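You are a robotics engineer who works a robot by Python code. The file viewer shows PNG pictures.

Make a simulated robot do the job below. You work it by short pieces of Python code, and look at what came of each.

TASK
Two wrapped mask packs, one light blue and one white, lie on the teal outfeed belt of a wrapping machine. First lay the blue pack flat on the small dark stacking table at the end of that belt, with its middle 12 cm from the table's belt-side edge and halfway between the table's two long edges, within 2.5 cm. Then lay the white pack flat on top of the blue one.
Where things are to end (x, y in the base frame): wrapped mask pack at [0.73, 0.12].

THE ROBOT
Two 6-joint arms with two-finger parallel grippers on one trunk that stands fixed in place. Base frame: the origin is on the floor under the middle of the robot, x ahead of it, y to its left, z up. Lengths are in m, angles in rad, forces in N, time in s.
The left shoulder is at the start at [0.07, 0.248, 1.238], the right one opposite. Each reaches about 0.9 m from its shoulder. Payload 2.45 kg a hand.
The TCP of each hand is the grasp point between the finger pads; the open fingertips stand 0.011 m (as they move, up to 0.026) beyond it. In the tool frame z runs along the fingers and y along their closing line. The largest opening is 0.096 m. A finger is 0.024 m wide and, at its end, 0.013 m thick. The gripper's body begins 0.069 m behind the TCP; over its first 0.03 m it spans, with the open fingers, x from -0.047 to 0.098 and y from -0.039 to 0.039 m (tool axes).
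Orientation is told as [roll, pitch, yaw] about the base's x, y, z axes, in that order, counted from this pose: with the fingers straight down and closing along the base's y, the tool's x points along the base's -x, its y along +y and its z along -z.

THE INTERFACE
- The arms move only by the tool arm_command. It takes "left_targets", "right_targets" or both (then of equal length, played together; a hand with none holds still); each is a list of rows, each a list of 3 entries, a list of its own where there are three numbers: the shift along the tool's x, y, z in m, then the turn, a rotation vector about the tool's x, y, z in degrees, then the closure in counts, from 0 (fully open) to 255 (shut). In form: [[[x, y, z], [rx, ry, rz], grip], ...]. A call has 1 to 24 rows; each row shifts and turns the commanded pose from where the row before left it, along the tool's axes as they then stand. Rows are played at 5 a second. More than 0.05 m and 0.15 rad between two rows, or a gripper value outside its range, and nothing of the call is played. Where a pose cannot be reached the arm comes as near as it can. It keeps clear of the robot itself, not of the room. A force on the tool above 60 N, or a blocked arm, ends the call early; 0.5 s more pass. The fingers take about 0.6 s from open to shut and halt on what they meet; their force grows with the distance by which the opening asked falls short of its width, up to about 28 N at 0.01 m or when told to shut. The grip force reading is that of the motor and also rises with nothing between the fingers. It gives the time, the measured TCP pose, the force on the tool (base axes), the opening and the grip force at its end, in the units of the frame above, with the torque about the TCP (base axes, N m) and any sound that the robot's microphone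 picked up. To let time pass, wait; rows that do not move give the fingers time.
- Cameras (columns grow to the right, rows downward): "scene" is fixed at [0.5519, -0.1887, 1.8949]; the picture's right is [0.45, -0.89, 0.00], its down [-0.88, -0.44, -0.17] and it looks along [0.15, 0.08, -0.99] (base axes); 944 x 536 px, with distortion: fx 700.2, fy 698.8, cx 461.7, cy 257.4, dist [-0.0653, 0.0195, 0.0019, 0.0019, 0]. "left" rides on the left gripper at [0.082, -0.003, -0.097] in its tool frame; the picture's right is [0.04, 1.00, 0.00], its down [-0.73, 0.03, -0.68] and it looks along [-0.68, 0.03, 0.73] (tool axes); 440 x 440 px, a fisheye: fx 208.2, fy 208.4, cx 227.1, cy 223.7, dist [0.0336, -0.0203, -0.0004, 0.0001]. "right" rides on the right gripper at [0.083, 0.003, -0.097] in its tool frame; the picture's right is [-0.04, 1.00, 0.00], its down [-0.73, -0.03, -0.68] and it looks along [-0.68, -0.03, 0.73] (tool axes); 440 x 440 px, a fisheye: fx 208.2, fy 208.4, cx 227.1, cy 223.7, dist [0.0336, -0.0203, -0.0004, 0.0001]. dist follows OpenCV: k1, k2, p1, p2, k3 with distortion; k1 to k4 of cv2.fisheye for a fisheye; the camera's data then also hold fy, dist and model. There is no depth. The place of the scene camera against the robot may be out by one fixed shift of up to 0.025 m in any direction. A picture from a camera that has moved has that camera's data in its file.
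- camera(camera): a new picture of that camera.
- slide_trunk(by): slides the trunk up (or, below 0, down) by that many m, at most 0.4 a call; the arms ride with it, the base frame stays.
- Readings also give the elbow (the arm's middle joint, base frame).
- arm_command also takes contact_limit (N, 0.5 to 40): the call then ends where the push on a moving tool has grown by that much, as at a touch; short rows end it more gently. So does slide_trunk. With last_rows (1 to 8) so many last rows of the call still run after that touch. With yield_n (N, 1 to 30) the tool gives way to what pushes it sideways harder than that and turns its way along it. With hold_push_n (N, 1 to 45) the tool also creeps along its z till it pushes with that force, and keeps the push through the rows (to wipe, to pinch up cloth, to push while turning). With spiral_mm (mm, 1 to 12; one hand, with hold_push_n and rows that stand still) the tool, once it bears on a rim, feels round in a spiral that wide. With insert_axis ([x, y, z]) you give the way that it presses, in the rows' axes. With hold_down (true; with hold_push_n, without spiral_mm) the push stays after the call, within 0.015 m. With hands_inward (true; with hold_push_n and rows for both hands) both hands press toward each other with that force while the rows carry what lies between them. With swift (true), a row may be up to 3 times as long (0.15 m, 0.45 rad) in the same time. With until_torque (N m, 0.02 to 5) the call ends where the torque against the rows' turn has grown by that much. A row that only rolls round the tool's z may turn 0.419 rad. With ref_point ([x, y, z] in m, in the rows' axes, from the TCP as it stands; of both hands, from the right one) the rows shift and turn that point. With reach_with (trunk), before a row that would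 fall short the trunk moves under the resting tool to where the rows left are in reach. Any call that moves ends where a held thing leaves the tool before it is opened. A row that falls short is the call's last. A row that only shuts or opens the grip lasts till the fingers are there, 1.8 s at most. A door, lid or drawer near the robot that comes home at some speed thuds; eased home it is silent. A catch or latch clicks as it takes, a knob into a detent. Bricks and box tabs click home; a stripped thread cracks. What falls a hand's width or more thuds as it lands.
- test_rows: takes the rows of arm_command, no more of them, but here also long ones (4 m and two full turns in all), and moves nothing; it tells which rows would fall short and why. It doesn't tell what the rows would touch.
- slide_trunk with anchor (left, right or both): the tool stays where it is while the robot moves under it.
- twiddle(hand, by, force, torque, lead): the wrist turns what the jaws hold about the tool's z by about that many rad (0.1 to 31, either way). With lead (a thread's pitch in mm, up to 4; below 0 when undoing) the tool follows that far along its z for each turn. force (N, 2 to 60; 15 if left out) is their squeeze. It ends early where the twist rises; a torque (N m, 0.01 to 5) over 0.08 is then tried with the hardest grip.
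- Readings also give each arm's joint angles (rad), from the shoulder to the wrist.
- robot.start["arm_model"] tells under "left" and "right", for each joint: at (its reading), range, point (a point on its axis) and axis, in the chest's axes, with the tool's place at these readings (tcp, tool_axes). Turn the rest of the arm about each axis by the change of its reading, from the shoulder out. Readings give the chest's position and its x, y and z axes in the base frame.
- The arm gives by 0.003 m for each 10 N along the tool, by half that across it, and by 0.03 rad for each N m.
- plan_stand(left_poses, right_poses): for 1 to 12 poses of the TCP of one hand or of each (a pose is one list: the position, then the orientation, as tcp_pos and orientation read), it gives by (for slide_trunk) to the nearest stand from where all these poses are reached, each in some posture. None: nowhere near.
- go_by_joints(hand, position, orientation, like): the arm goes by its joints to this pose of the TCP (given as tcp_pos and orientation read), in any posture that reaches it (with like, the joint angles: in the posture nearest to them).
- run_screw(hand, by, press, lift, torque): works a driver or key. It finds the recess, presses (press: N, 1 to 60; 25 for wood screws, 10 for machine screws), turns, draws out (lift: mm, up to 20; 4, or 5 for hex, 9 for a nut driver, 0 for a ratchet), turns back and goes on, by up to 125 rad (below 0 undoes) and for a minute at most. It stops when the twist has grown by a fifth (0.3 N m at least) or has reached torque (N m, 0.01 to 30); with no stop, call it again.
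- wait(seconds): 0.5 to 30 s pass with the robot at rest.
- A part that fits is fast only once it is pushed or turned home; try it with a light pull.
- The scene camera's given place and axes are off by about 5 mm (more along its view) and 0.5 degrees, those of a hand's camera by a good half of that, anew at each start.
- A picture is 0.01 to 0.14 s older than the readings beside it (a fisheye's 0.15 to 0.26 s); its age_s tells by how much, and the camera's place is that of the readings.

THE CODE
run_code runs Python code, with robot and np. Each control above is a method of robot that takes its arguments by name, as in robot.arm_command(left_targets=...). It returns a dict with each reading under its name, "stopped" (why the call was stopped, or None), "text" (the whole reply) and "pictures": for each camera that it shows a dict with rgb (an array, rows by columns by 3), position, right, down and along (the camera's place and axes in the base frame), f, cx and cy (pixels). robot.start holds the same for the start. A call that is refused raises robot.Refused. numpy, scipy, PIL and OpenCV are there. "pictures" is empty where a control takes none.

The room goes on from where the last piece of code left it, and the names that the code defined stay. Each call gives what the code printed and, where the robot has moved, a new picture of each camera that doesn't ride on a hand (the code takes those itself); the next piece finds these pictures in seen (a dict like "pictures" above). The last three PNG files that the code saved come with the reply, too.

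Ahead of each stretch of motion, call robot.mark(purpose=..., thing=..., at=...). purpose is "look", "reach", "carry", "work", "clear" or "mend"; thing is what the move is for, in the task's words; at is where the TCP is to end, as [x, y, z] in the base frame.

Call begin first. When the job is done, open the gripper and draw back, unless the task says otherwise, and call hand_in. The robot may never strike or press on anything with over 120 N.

Request:
begin()

```text
The code runs in /workdir/runs/start0.
time_s: 0.0
left_tcp_pos: [0.6361, 0.108, 1.178]
left_orientation: [0.001, 0.0, 0.0]
left_force: [0.9, 0.3, -0.4]
left_wrist_torque: [0.01, -0.04, 0.06]
left_finger_gap: 0.096
left_grip_force: 0.0
left_joint angles: [2.405, -0.278, 0.0, 1.237, 0.223, -1.155, 0.098]
left_elbow: [0.3401, 0.1456, 1.4826]
right_tcp_pos: [0.5462, -0.3443, 1.1118]
right_orientation: [0.002, 0.002, 0.001]
right_force: [0.4, 0.0, 0.3]
right_wrist_torque: [0.0, 0.01, 0.01]
right_finger_gap: 0.0959
right_grip_force: 0.0
right_joint angles: [2.546, 0.279, 0.0, 1.763, -0.326, -0.789, 0.073]
right_elbow: [0.2996, -0.351, 1.5167]
trunk travel left (down, up): [-0.722, 0.118]
chest position: [0.0049, -0.002, 1.2372]
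chest axes: [[1.0, -0.0002, -0.0042], [0.0002, 1.0, 0.0011], [0.0042, -0.0011, 1.0]]
at 0 s; pictures: scene
```

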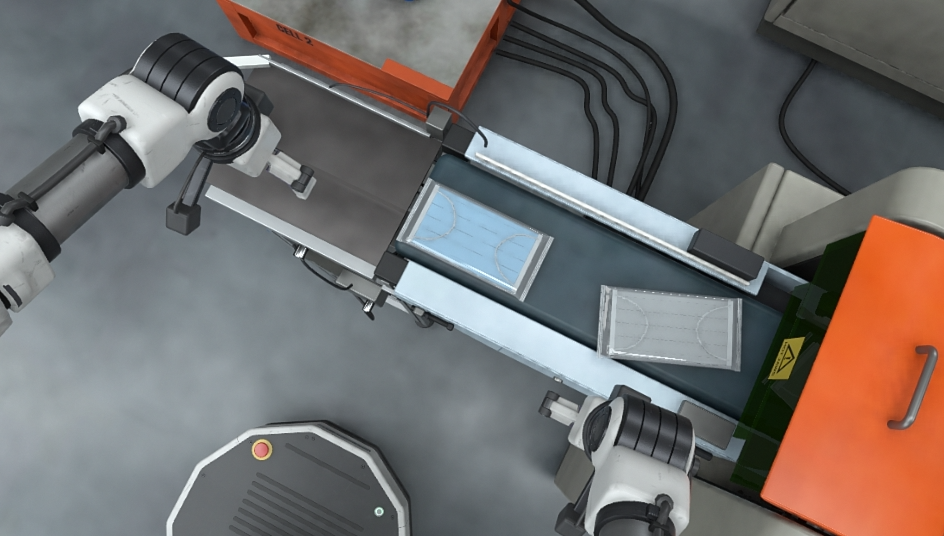

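```python
import cv2, json
from PIL import Image
print(robot.start.keys())
for k,v in robot.start.items():
    if k not in('pictures',): print(k,v)
pics={}
for c in ['scene','left','right']:
    r=robot.camera(camera=c)
    p=r['pictures'][c]; pics[c]=p
    print(c,{k:v for k,v in p.items() if k!='rgb'})
    im=Image.fromarray(p['rgb']); im=im.resize((im.width*2,im.height*2),Image.LANCZOS); im.save(f'{c}0.png')
```

```text
dict_keys(['stopped', 'text', 'time_s', 'left_tcp_pos', 'left_orientation', 'left_force', 'left_wrist_torque', 'left_finger_gap', 'left_grip_force', 'left_joint angles', 'left_elbow', 'right_tcp_pos', 'right_orientation', 'right_force', 'right_wrist_torque', 'right_finger_gap', 'right_grip_force', 'right_joint angles', 'right_elbow', 'trunk travel left (down, up)', 'chest position', 'chest axes', 'pictures', 'arm_model'])
stopped None
text time_s: 0.0
left_tcp_pos: [0.6361, 0.108, 1.178]
left_orientation: [0.001, 0.0, 0.0]
left_force: [0.9, 0.3, -0.4]
left_wrist_torque: [0.01, -0.04, 0.06]
left_finger_gap: 0.096
left_grip_force: 0.0
left_joint angles: [2.405, -0.278, 0.0, 1.237, 0.223, -1.155, 0.098]
left_elbow: [0.3401, 0.1456, 1.4826]
right_tcp_pos: [0.5462, -0.3443, 1.1118]
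right_orientation: [0.002, 0.002, 0.001]
right_force: [0.4, 0.0, 0.3]
right_wrist_torque: [0.0, 0.01, 0.01]
right_finger_gap: 0.0959
right_grip_force: 0.0
right_joint angles: [2.546, 0.279, 0.0, 1.763, -0.326, -0.789, 0.073]
right_elbow: [0.2996, -0.351, 1.5167]
trunk travel left (down, up): [-0.722, 0.118]
chest position: [0.0049, -0.002, 1.2372]
chest axes: [[1.0, -0.0002, -0.0042], [0.0002, 1.0, 0.0011], [0.0042, -0.0011, 1.0]]
time_s 0.0
left_tcp_pos [0.6361, 0.108, 1.178]
left_orientation [0.001, 0.0, 0.0]
left_force [0.9, 0.3, -0.4]
left_wrist_torque [0.01, -0.04, 0.06]
left_finger_gap 0.096
left_grip_force 0.0
left_joint angles [2.405, -0.278, 0.0, 1.237, 0.223, -1.155, 0.098]
left_elbow [0.3401, 0.1456, 1.4826]
right_tcp_pos [0.5462, -0.3443, 1.1118]
right_orientation [0.002, 0.002, 0.001]
right_force [0.4, 0.0, 0.3]
right_wrist_torque [0.0, 0.01, 0.01]
right_finger_gap 0.0959
right_grip_force 0.0
right_joint angles [2.546, 0.279, 0.0, 1.763, -0.326, -0.789, 0.073]
right_elbow [0.2996, -0.351, 1.5167]
trunk travel left (down, up) [-0.722, 0.118]
chest position [0.0049, -0.002, 1.2372]
chest axes [[1.0, -0.0002, -0.0042], [0.0002, 1.0, 0.0011], [0.0042, -0.0011, 1.0]]
arm_model {'left': {'at': [2.40541, -0.27751, 0.0, 1.23657, 0.22358, -1.15523, 0.09791], 'range': [[-1.15192, 2.96706], [-0.40143, 2.56563], [0.0, 0.0], [0.03491, 2.51327], [-2.86234, 2.86234], [-2.00713, 2.00713], [-3.00197, 3.00197]], 'point': [[0.0648, 0.1773, 0.0003], [0.0648, 0.2496, 0.0003], [0.1373, 0.2188, 0.0809], [0.3294, 0.1469, 0.2485], [0.4317, 0.1299, 0.2367], [0.625, 0.1108, 0.1528], [0.6254, 0.1107, 0.0978]], 'axis': [[0.0, -1.0, 0.0011], [-0.7438, 0.0007, 0.6684], [0.0, 0.0, 0.0], [0.1831, 0.962, 0.2027], [-0.9135, 0.0903, 0.3967], [-0.098, -0.9952, 0.0008], [-0.0076, 0.0016, 1.0]],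 'slides': [False, False, False, False, False, False, False], 'tcp': [0.6265, 0.1105, -0.0538], 'tool_axes': [[-1.0, 0.0003, -0.0076], [0.0003, 1.0, -0.0016], [0.0076, -0.0016, -1.0]]}, 'right': {'at': [2.54609, 0.27925, 0.0, 1.76313, -0.32603, -0.78837, 0.07383], 'range': [[-1.15192, 2.96706], [-0.40143, 2.56563], [0.0, 0.0], [0.03491, 2.51327], [-2.86234, 2.86234], [-2.00713, 2.00713], [-3.00197, 3.00197]], 'point': [[0.0648, -0.1746, 0.0007], [0.0648, -0.2469, 0.0008], [0.1252, -0.2778, 0.0908], [0.2919, -0.3501, 0.2835], [0.3841, -0.3533, 0.2348], [0.5349, -0.3423, 0.0868], [0.5353, -0.3424, 0.0318]], 'axis': [[0.0, -1.0, 0.0011], [0.8302, -0.0006, -0.5574], [0.0, 0.0, 0.0], [0.1536, 0.9615, 0.2278], [0.7125, 0.0519, -0.6998], [0.0737, -0.9973, 0.0011], [0.0074, -0.0005, -1.0]], 'slides': [False, False, False, False, False, False, False], 'tcp': [0.5364, -0.3425, -0.1198], 'tool_axes': [[-1.0, 0.0, -0.0074], [0.0, 1.0, -0.0005], [0.0074, -0.0005, -1.0]]}}
scene {'position': array([ 0.5519, -0.1887,  1.8949]), 'right': array([ 0.4465, -0.8948,  0.    ]), 'down': array([-0.8816, -0.4399, -0.1709]), 'along': array([ 0.1529,  0.0763, -0.9853]), 'f': 700.2, 'cx': 461.7, 'cy': 257.4, 'fy': 698.8, 'dist': array([-0.0653,  0.0195,  0.0019,  0.0019,  0.    ]), 'model': 'radial', 'age_s': 0.079}
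left {'position': array([0.555 , 0.1036, 1.2745]), 'right': array([-3.960e-02,  9.992e-01,  1.000e-04]), 'down': array([0.7341, 0.0289, 0.6784]), 'along': array([ 0.6779,  0.0269, -0.7347]), 'f': 208.2, 'cx': 227.1, 'cy': 223.7, 'fy': 208.4, 'dist': array([ 0.0336, -0.0203, -0.0004,  0.0001]), 'model': 'fisheye', 'age_s': 0.197}
right {'position': array([ 0.462 , -0.3415,  1.2086]), 'right': array([0.0389, 0.9993, 0.0021]), 'down': array([ 0.7346, -0.0301,  0.6779]), 'along': array([ 0.6775, -0.0249, -0.7351]), 'f': 208.2, 'cx': 227.1, 'cy': 223.7, 'fy': 208.4, 'dist': array([ 0.0336, -0.0203, -0.0004,  0.0001]), 'model': 'fisheye', 'age_s': 0.241}
at 0 s; pictures: scene0.png, left0.png, right0.png
```

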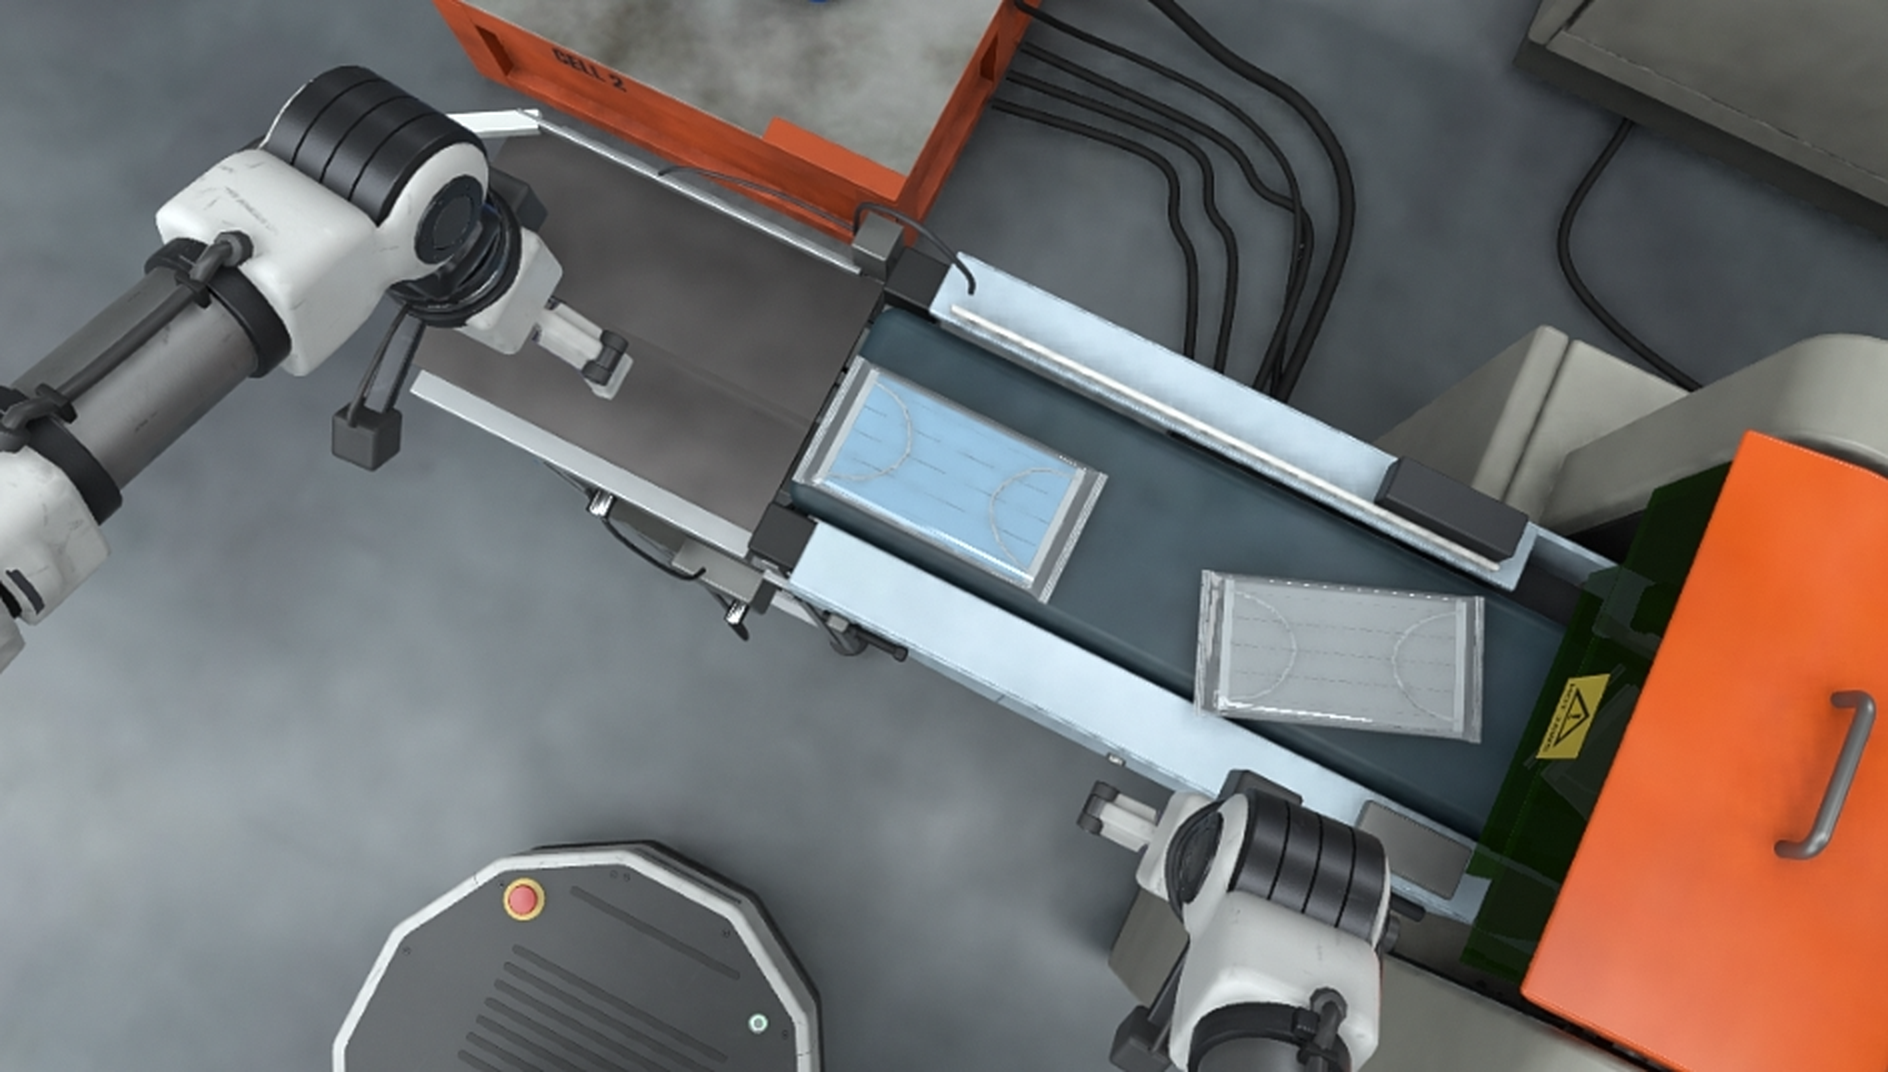

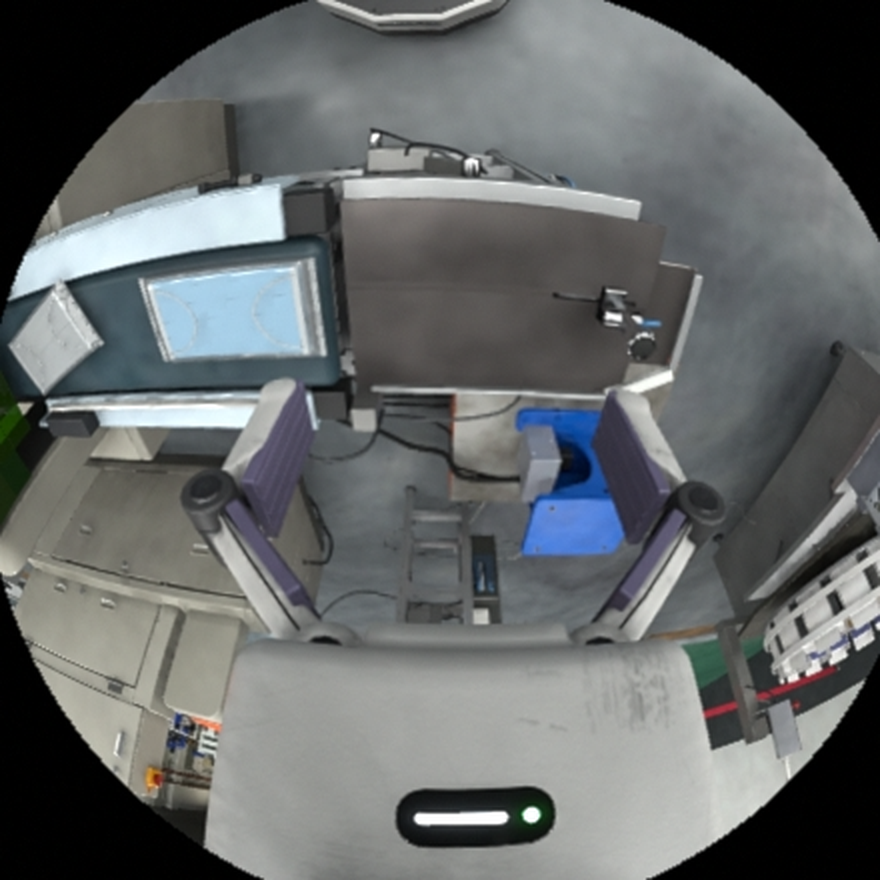

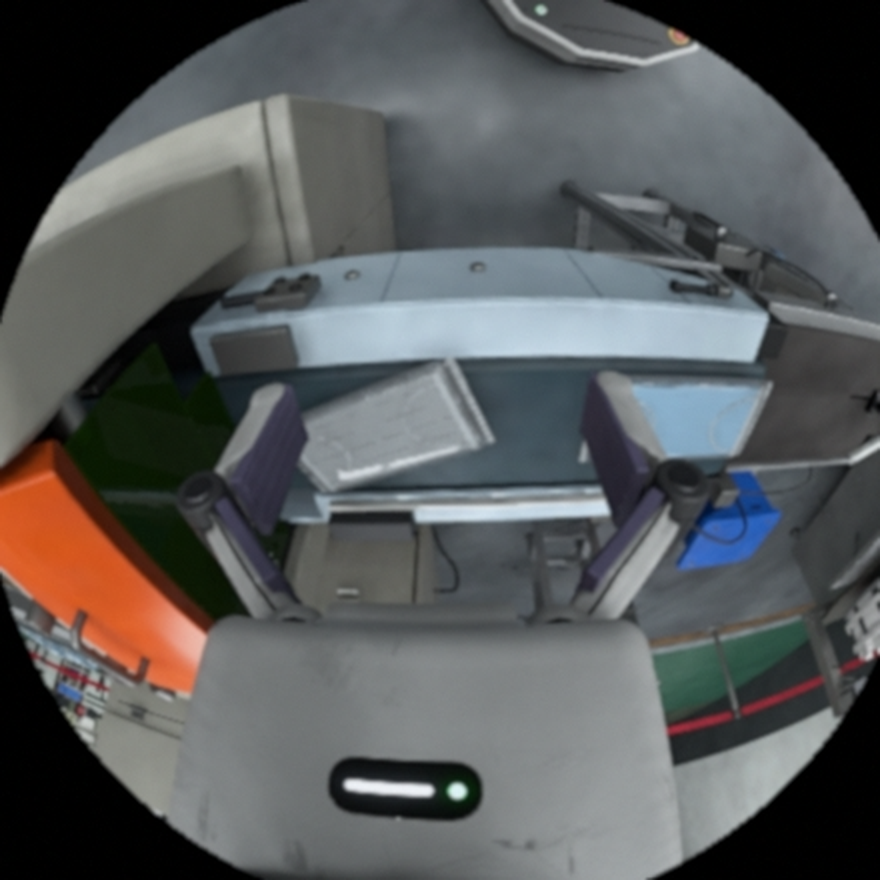

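```python
def ray(p,u,v):
    K=np.array([[p['f'],0,p['cx']],[0,p['fy'],p['cy']],[0,0,1.]])
    pt=np.array([[[u,v]]],float)
    if p['model']=='fisheye':
        x=(u-p['cx'])/p['f']; y=(v-p['cy'])/p['fy']; td=np.hypot(x,y); k=p['dist']; t=td
        for i in range(30):
            f=t*(1+k[0]*t**2+k[1]*t**4+k[2]*t**6+k[3]*t**8)-td
            df=1+3*k[0]*t**2+5*k[1]*t**4+7*k[2]*t**6+9*k[3]*t**8
            t-=f/df
        s=np.sin(t)/max(td,1e-9); d=np.array([x*s,y*s,np.cos(t)])
    else:
        q=cv2.undistortPoints(pt,K,np.array(p['dist']))[0,0]; d=np.array([q[0],q[1],1.])
    w=d[0]*np.array(p['right'])+d[1]*np.array(p['down'])+d[2]*np.array(p['along'])
    return np.array(p['position'],float),w/np.linalg.norm(w)
def proj(p,X):
    X=np.atleast_2d(np.array(X,float))-np.array(p['position'])
    R=np.array([p['right'],p['down'],p['along']]); c=X@R.T; k=p['dist']
    if p['model']=='fisheye':
        r=np.hypot(c[:,0],c[:,1]); t=np.arctan2(r,c[:,2]); td=t*(1+k[0]*t**2+k[1]*t**4+k[2]*t**6+k[3]*t**8)
        s=td/np.maximum(r,1e-9); x=c[:,0]*s;y=c[:,1]*s
    else:
        a=c[:,0]/c[:,2];b=c[:,1]/c[:,2];r2=a*a+b*b;s=1+k[0]*r2+k[1]*r2**2+k[4]*r2**3
        x=a*s+2*k[2]*a*b+k[3]*(r2+2*a*a); y=b*s+k[2]*(r2+2*b*b)+2*k[3]*a*b
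    return np.c_[x*p['f']+p['cx'],y*p['fy']+p['cy']]
def onz(p,u,v,z):
    o,d=ray(p,u,v); return o+d*(z-o[2])/d[2]
def tri(obs):
    A=np.zeros((3,3));b=np.zeros(3);rs=[ray(*o) for o in obs]
    for o,d in rs:
        M=np.eye(3)-np.outer(d,d);A+=M;b+=M@o
    X=np.linalg.solve(A,b)
    return X,[float(np.linalg.norm(np.cross(X-o,d))) for o,d in rs]
def crop(p,x0,y0,x1,y1,s,name,grid=10,gamma=1):
    a=p['rgb'][y0:y1,x0:x1]
    if gamma!=1: a=(255*(a/255.)**gamma).astype(np.uint8)
    im=cv2.resize(a,None,fx=s,fy=s,interpolation=cv2.INTER_CUBIC).copy()
    if grid:
        for x in range(-(-x0//grid)*grid,x1,grid):
            X=int((x-x0+.5)*s); cv2.line(im,(X,0),(X,8),(255,255,0),1)
            if x%(2*grid)==0: cv2.putText(im,str(x),(X-12,20),0,.4,(255,255,0),1)
        for y in range(-(-y0//grid)*grid,y1,grid):
            Y=int((y-y0+.5)*s); cv2.line(im,(0,Y),(8,Y),(255,255,0),1)
            if y%(2*grid)==0: cv2.putText(im,str(y),(10,Y+4),0,.4,(255,255,0),1)
    Image.fromarray(im).save(name)
crop(pics['scene'],370,150,570,320,6,'a.png')
crop(pics['left'],50,85,200,215,8,'b.png')
crop(pics['right'],130,150,400,270,5,'c.png')
```

```text
at 0 s; pictures: a.png, b.png, c.png
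```

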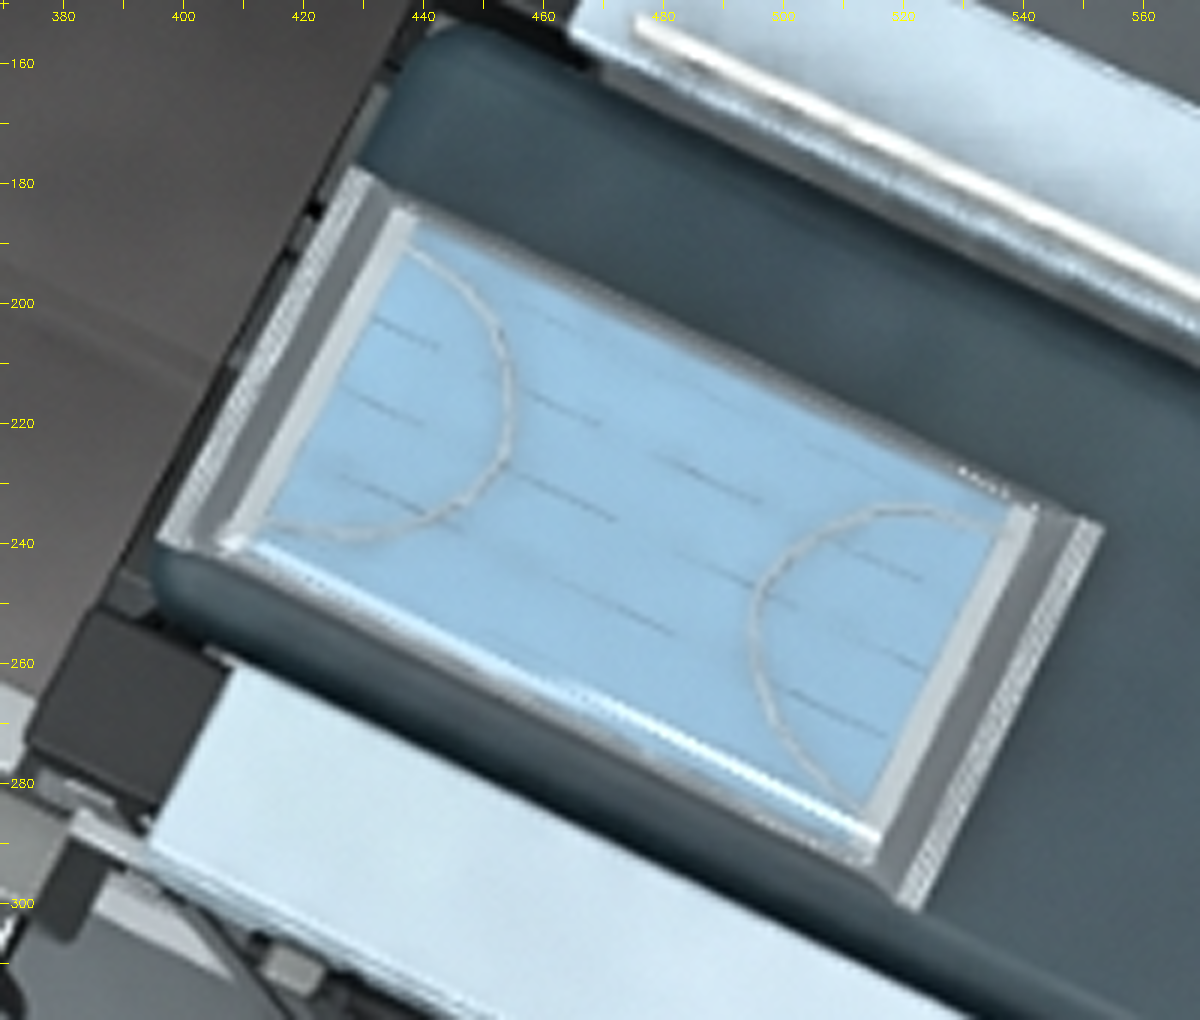

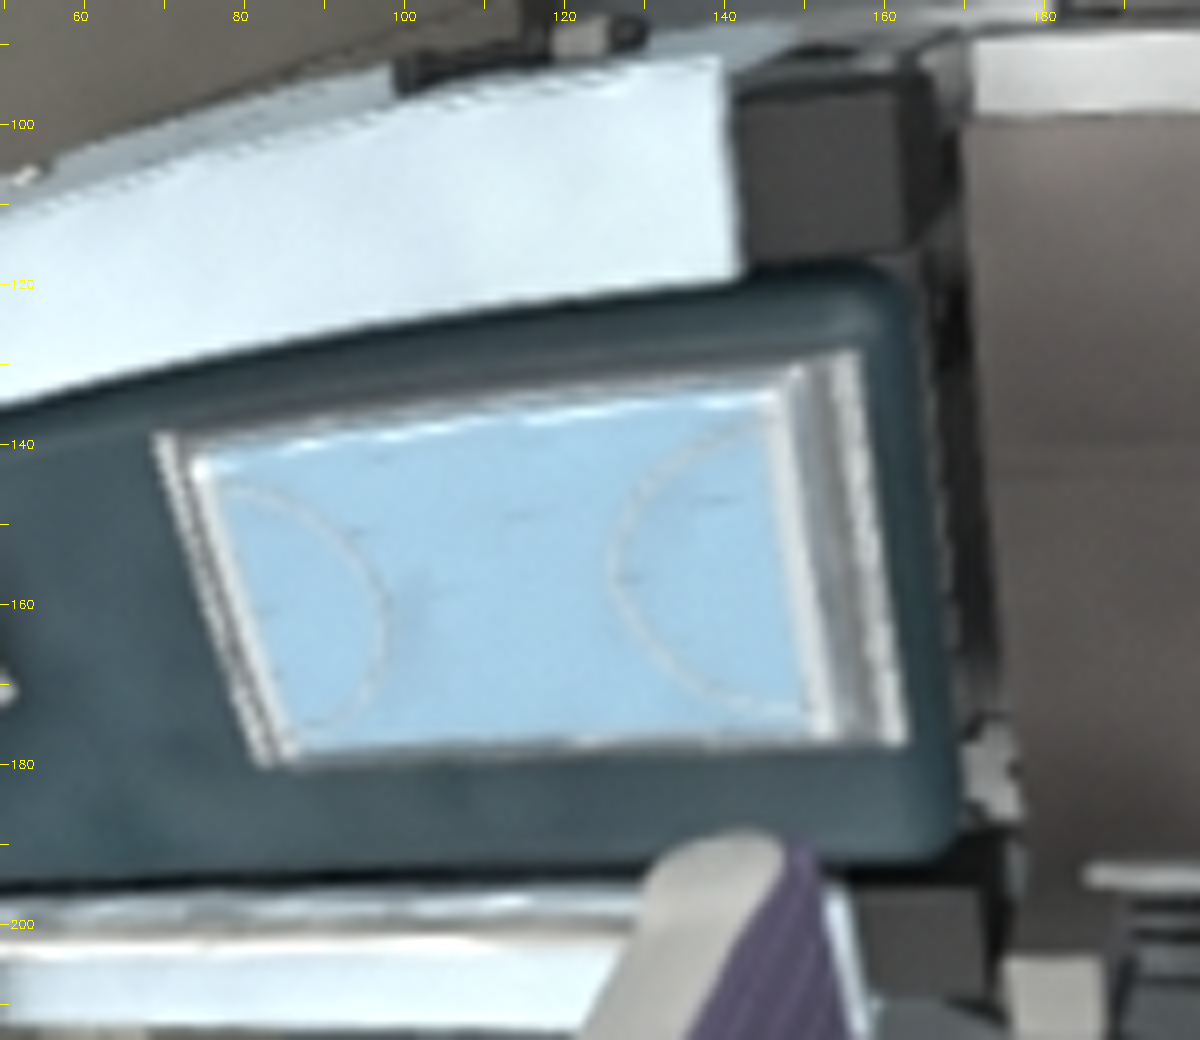

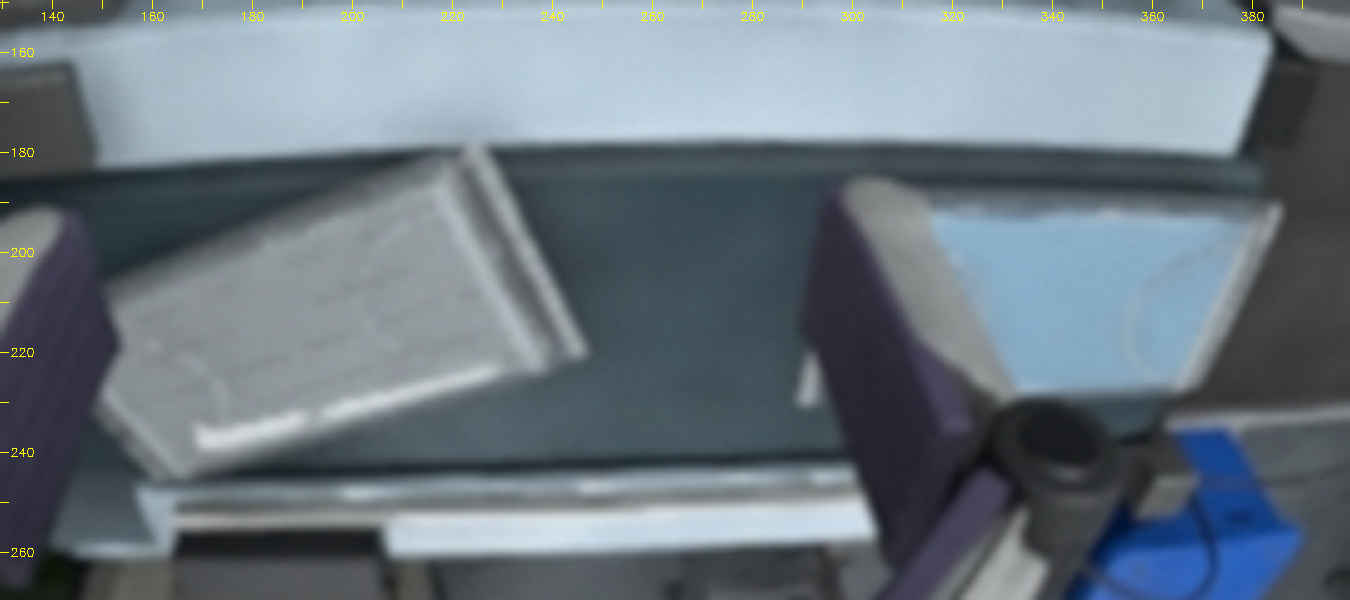

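```python
crop(pics['scene'],570,240,790,420,6,'a.png')
crop(pics['left'],0,120,90,225,10,'b.png')
crop(pics['left'],155,55,365,225,6,'c.png',gamma=0.8)
```

```text
at 0 s; pictures: a.png, b.png, c.png
```

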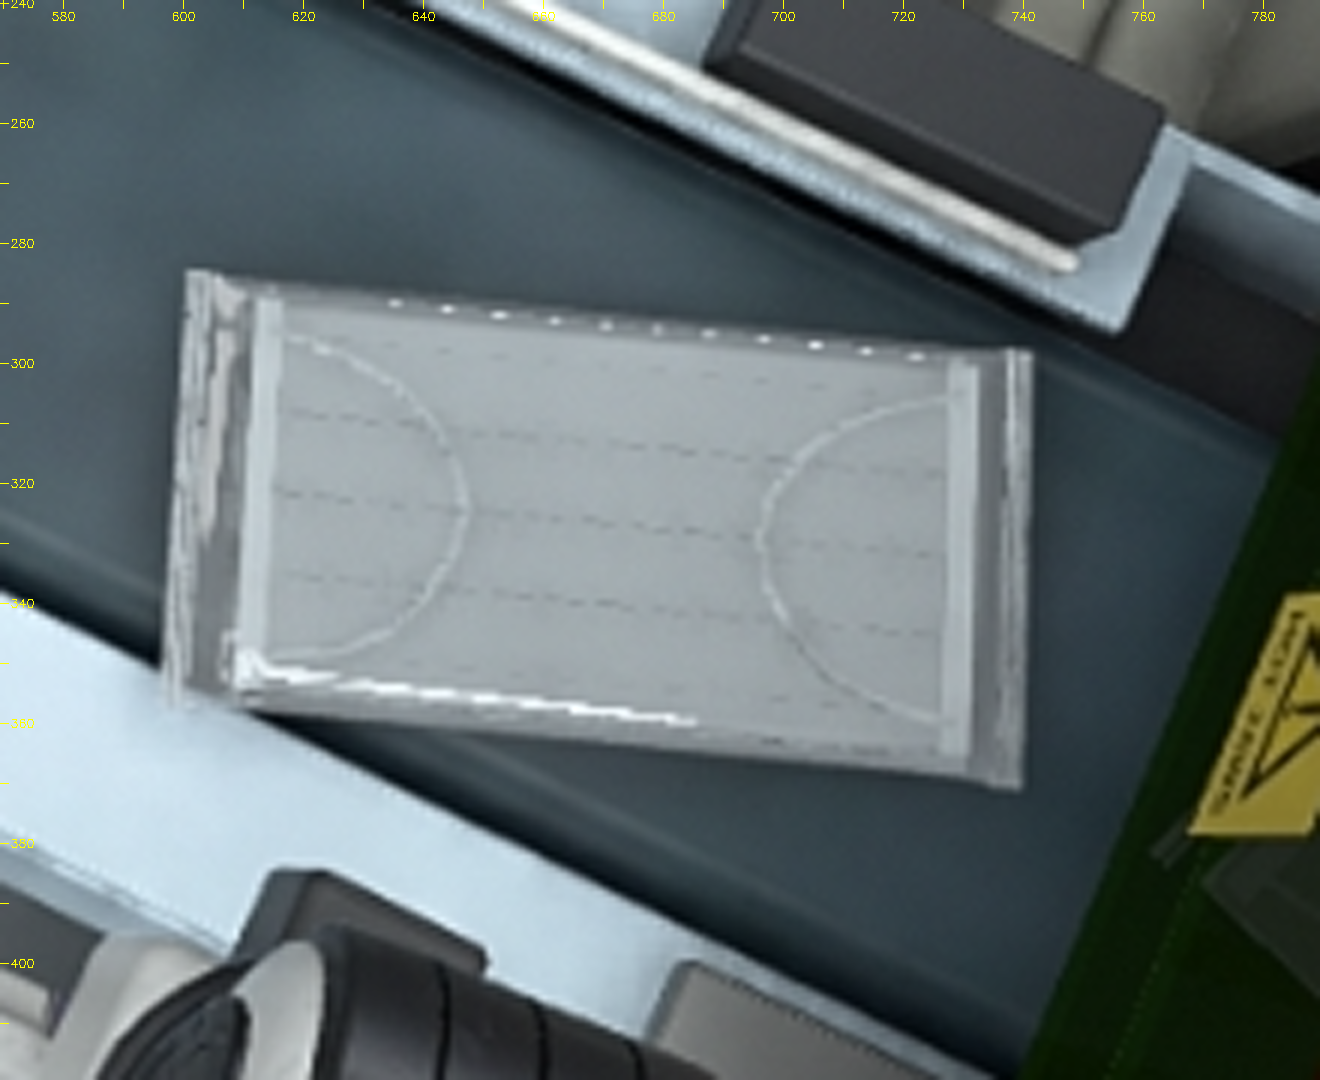

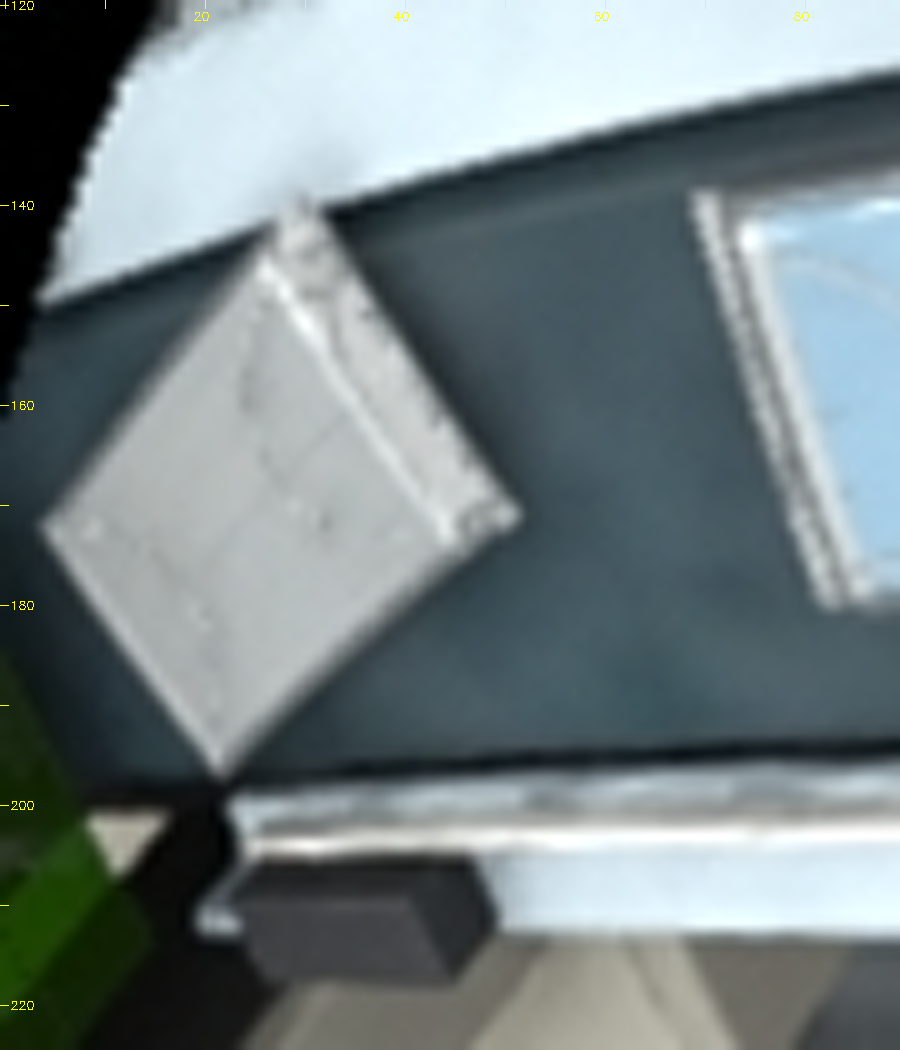

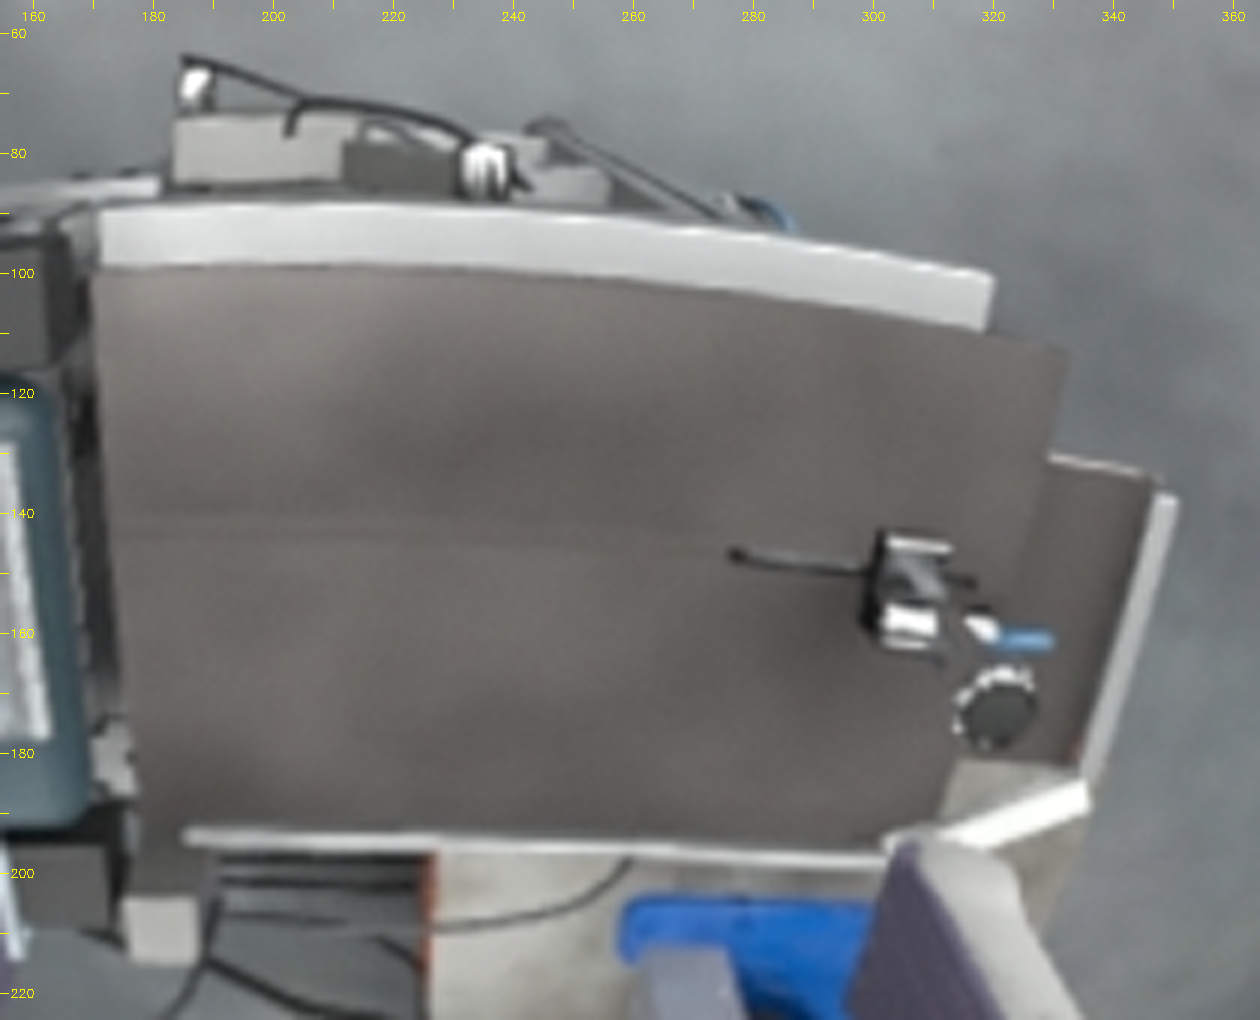

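```python
crop(pics['scene'],190,40,490,330,4,'a.png',gamma=0.8)
crop(pics['right'],330,110,440,270,8,'b.png',gamma=0.7)
```

```text
at 0 s; pictures: a.png, b.png
```

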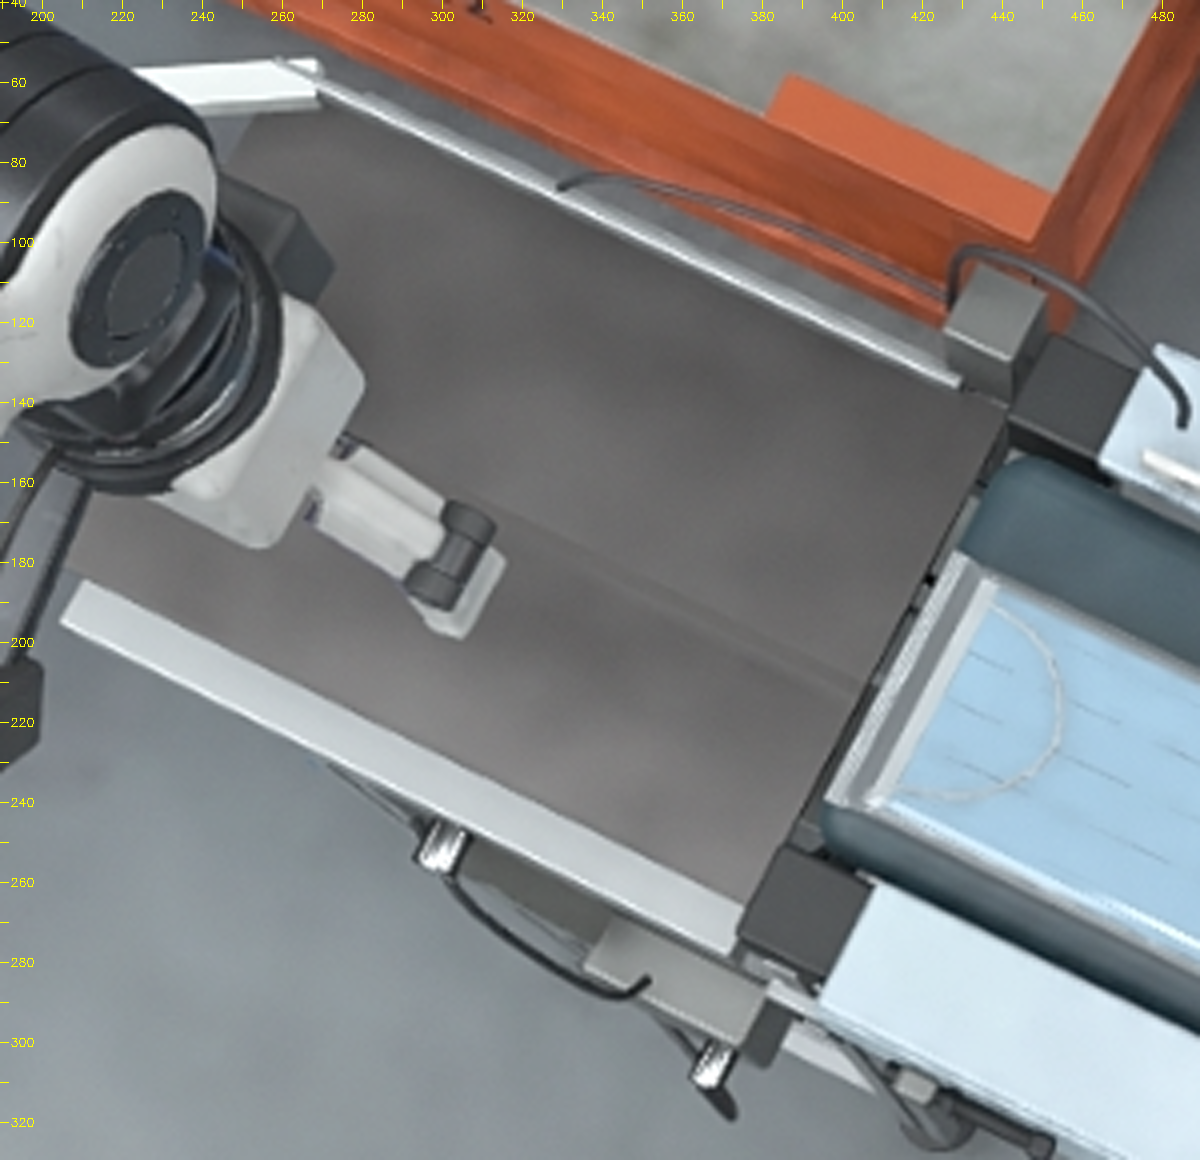

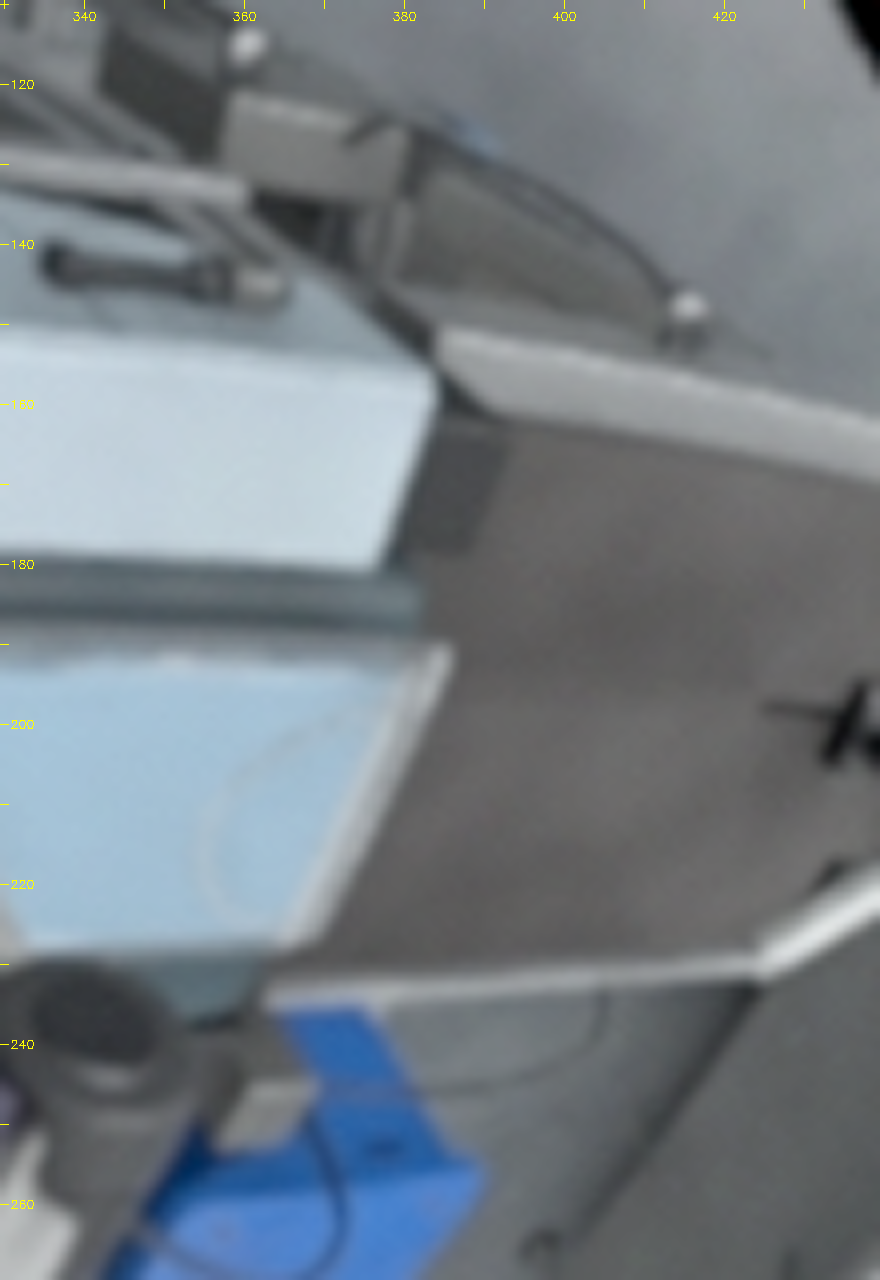

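```python
np.set_printoptions(precision=4,suppress=True)
S,L,R=pics['scene'],pics['left'],pics['right']
F={'bA':dict(s=(428.3,176.8),l=(163,177.7),r=(369,227)),
'bB':dict(s=(395.3,239),l=(156.8,128.3),r=(386.3,190.5)),
'bC':dict(s=(522,301.5),l=(68.5,138.3)),
'bD':dict(s=(553.7,237.3),l=(81.7,180.3),r=(288.7,230.7)),
'wE':dict(s=(600.5,284.3),l=(52,171),r=(247.5,220.3)),
'wF':dict(s=(596,357.5),l=(30.5,138.7),r=(226,177.7)),
'wG':dict(s=(739.7,371),l=(3.7,172)),
'wH':dict(s=(741.7,297.8),l=(21.5,197.3),r=(164,245.5)),
'railo':dict(s=(394,290.5),l=(139.7,91.5),r=(384.5,156.5)),
'raili':dict(s=(408.5,260.5),l=(142.7,118.8),r=(377,180.7)),
'farrail':dict(s=(756.5,294.5),l=(22.5,199),r=(156.5,247)),
'lipo+':dict(s=(204.5,195),l=(320,100.3)),
'lipi+':dict(s=(210.5,184.3),l=(318.5,109.7)),
'lipo-':dict(s=(372,278.5),l=(171.3,89.7),r=(384,150.5)),
'farlip-':dict(s=(430,135.5),l=(185,193.8)),
'knob1':dict(s=(299.5,251),l=(235,82),r=(415.5,147.5)),
'knob2':dict(s=(367.5,305.5),l=(186.8,68.5),r=(360.3,115)),
'rodtip':dict(l=(276,146.8),r=(425,198)),
}
cm={'s':S,'l':L,'r':R}
for k,v in F.items():
    X,e=tri([(cm[c],*v[c]) for c in v]); out=f'{k:8s} all {X} {np.array(e)}'
    if 'l' in v and 'r' in v: X,e=tri([(cm[c],*v[c]) for c in 'lr']); out+=f'  LR {X} {e[0]:.4f}'
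    print(out)
```

```text
bA       all [ 0.7781 -0.0161  0.903 ] [0.0133 0.0082 0.0093]  LR [ 0.766  -0.019   0.9087] 0.0026
bB       all [ 0.6713 -0.016   0.9045] [0.0156 0.0084 0.0094]  LR [ 0.6611 -0.0187  0.9084] 0.0020
bC       all [ 0.6719 -0.2189  0.917 ] [0.0133 0.0133]
bD       all [ 0.7771 -0.2228  0.9052] [0.0146 0.0107 0.0074]  LR [ 0.7648 -0.2249  0.9103] 0.0022
wE       all [ 0.744  -0.3117  0.9054] [0.0156 0.0111 0.0075]  LR [ 0.7315 -0.3124  0.911 ] 0.0019
wF       all [ 0.6458 -0.3487  0.9083] [0.0164 0.0096 0.0089]  LR [ 0.6356 -0.3499  0.9126] 0.0022
wG       all [ 0.7179 -0.5298  0.9231] [0.0136 0.0136]
wH       all [ 0.814  -0.5007  0.9088] [0.0175 0.0131 0.0101]  LR [ 0.7962 -0.4942  0.9175] 0.0047
railo    all [ 0.6011 -0.0465  0.8948] [0.0191 0.0088 0.0113]  LR [ 0.5907 -0.0482  0.8975] 0.0021
raili    all [ 0.6531 -0.0456  0.8961] [0.0152 0.0082 0.0086]  LR [ 0.6437 -0.0475  0.8996] 0.0014
farrail  all [ 0.8316 -0.5249  0.8956] [0.0187 0.0131 0.0085]  LR [ 0.815  -0.5208  0.9028] 0.0029
lipo+    all [0.6606 0.5484 0.2915] [0.0046 0.0046]
lipi+    all [0.6703 0.44   0.5315] [0.0022 0.0022]
lipo-    all [ 0.6083 -0.0011  0.8392] [0.0172 0.0081 0.0102]  LR [ 0.5988 -0.0035  0.8424] 0.0021
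farlip-  all [0.8575 0.0162 0.8516] [0.0097 0.0097]
knob1    all [0.594  0.1248 0.8206] [0.0203 0.0077 0.014 ]  LR [0.5831 0.1215 0.8242] 0.0042
knob2    all [0.5684 0.0072 0.702 ] [0.0219 0.0092 0.0135]  LR [0.5571 0.0042 0.705 ] 0.0030
rodtip   all [0.7106 0.214  0.8589] [0.0023 0.0023]  LR [0.7106 0.214  0.8589] 0.0023
at 0 s; pictures: none, as the robot has not moved
```

```python
from scipy.optimize import least_squares
from scipy.spatial.transform import Rotation as Rot
def adj(p,x):
    q=dict(p); M=np.array([p['right'],p['down'],p['along']]).T
    M2=M@Rot.from_rotvec(x[3:6]).as_matrix()
    q['position']=np.array(p['position'])+M@x[:3]; q['right'],q['down'],q['along']=M2.T
    return q
keys=[k for k in F if k not in('lipo+','lipi+','wH','wG')]
X0=np.array([tri([(cm[c],*F[k][c]) for c in F[k]])[0] for k in keys])
def res(x):
    cs={c:adj(cm[c],x[6*i:6*i+6]) for i,c in enumerate('slr')}
    P=x[18:].reshape(-1,3); r=[]
    for k,X in zip(keys,P):
        for c in F[k]: r+=list((proj(cs[c],X)[0]-F[k][c])/0.7)
    r+=list(x[0:3]/0.015)+list(x[3:6]/0.006)+list(x[6:9]/0.002)+list(x[9:12]/0.004)+list(x[12:15]/0.002)+list(x[15:18]/0.004)
    return np.array(r)
s=least_squares(res,np.r_[np.zeros(18),X0.ravel()])
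print(s.cost,s.x[:18].reshape(3,6))
cs={c:adj(cm[c],s.x[6*i:6*i+6]) for i,c in enumerate('slr')}
cal={c:s.x[6*i:6*i+6] for i,c in enumerate('slr')}
print(cs['s']['position']-S['position'])
P={}
for k,v in F.items():
    X,e=tri([(cs[c],*v[c]) for c in v]);P[k]=X; print(k,X,np.array(e))
def ortho(p,z,x0,x1,y0,y1,res,name,gamma=1):
    xs=np.arange(x1,x0,-res); ys=np.arange(y1,y0,-res)
    Y,X=np.meshgrid(ys,xs); uv=proj(p,np.c_[X.ravel(),Y.ravel(),np.full(X.size,z)]).astype(np.float32)
    im=cv2.remap(p['rgb'],uv[:,0].reshape(X.shape),uv[:,1].reshape(X.shape),cv2.INTER_CUBIC)
    im=(255*(im/255.)**gamma).astype(np.uint8)
    for x in np.arange(np.ceil(x0/.05)*.05,x1,.05):
        r=int((x1-x)/res); cv2.putText(im,f'{x:.2f}',(2,r+4),0,.45,(255,255,0),1)
        for y in np.arange(np.ceil(y0/.05)*.05,y1,.05):
            c=int((y1-y)/res); cv2.drawMarker(im,(c,r),(255,0,0),cv2.MARKER_CROSS,7,1)
            cv2.putText(im,f'{y:.2f}',(c-15,12),0,.45,(255,255,0),1)
    Image.fromarray(im).save(name); return im
ortho(cs['s'],0.908,0.5,0.95,-0.7,0.4,0.0007,'a.png');
ortho(cs['l'],0.84,0.5,0.95,-0.1,0.45,0.0005,'b.png');
```

```text
16.581651200833303 [[-0.0054  0.0137 -0.0152 -0.0104 -0.0018  0.0017]
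 [-0.0001 -0.0006 -0.0002  0.0008  0.0034  0.0007]
 [ 0.0002  0.0007  0.0005 -0.0046 -0.0025  0.0009]]
[-0.0168 -0.0023  0.0126]
bA [ 0.767  -0.0188  0.9082] [0.0009 0.0009 0.0003]
bB [ 0.662  -0.0183  0.9079] [0.0008 0.0004 0.0005]
bC [ 0.66   -0.2226  0.9111] [0.0005 0.0005]
bD [ 0.766  -0.2242  0.9097] [0.0011 0.0003 0.0009]
wE [ 0.7333 -0.3127  0.9097] [0.0002 0.0002 0.0002]
wF [ 0.6365 -0.3502  0.9114] [0.0012 0.0011 0.0002]
wG [ 0.7077 -0.5412  0.9133] [0.0004 0.0004]
wH [ 0.8036 -0.5011  0.9119] [0.003  0.0024 0.0047]
railo [ 0.5927 -0.0484  0.8964] [0.0018 0.0007 0.0012]
raili [ 0.6441 -0.0478  0.8992] [0.0018 0.0011 0.0013]
farrail [ 0.8213 -0.5252  0.8986] [0.0022 0.0021 0.0016]
lipo+ [0.5968 0.2869 0.8668] [0.0004 0.0004]
lipi+ [0.6149 0.282  0.8785] [0.0007 0.0007]
lipo- [ 0.5996 -0.003   0.8417] [0.001  0.0004 0.0006]
farlip- [0.8359 0.016  0.8678] [0. 0.]
knob1 [0.5856 0.123  0.8228] [0.0019 0.0013 0.0026]
knob2 [0.5598 0.0057 0.703 ] [0.0021 0.001  0.0013]
rodtip [0.7126 0.2153 0.8575] [0.0003 0.0003]
at 0 s; pictures: a.png, b.png
```

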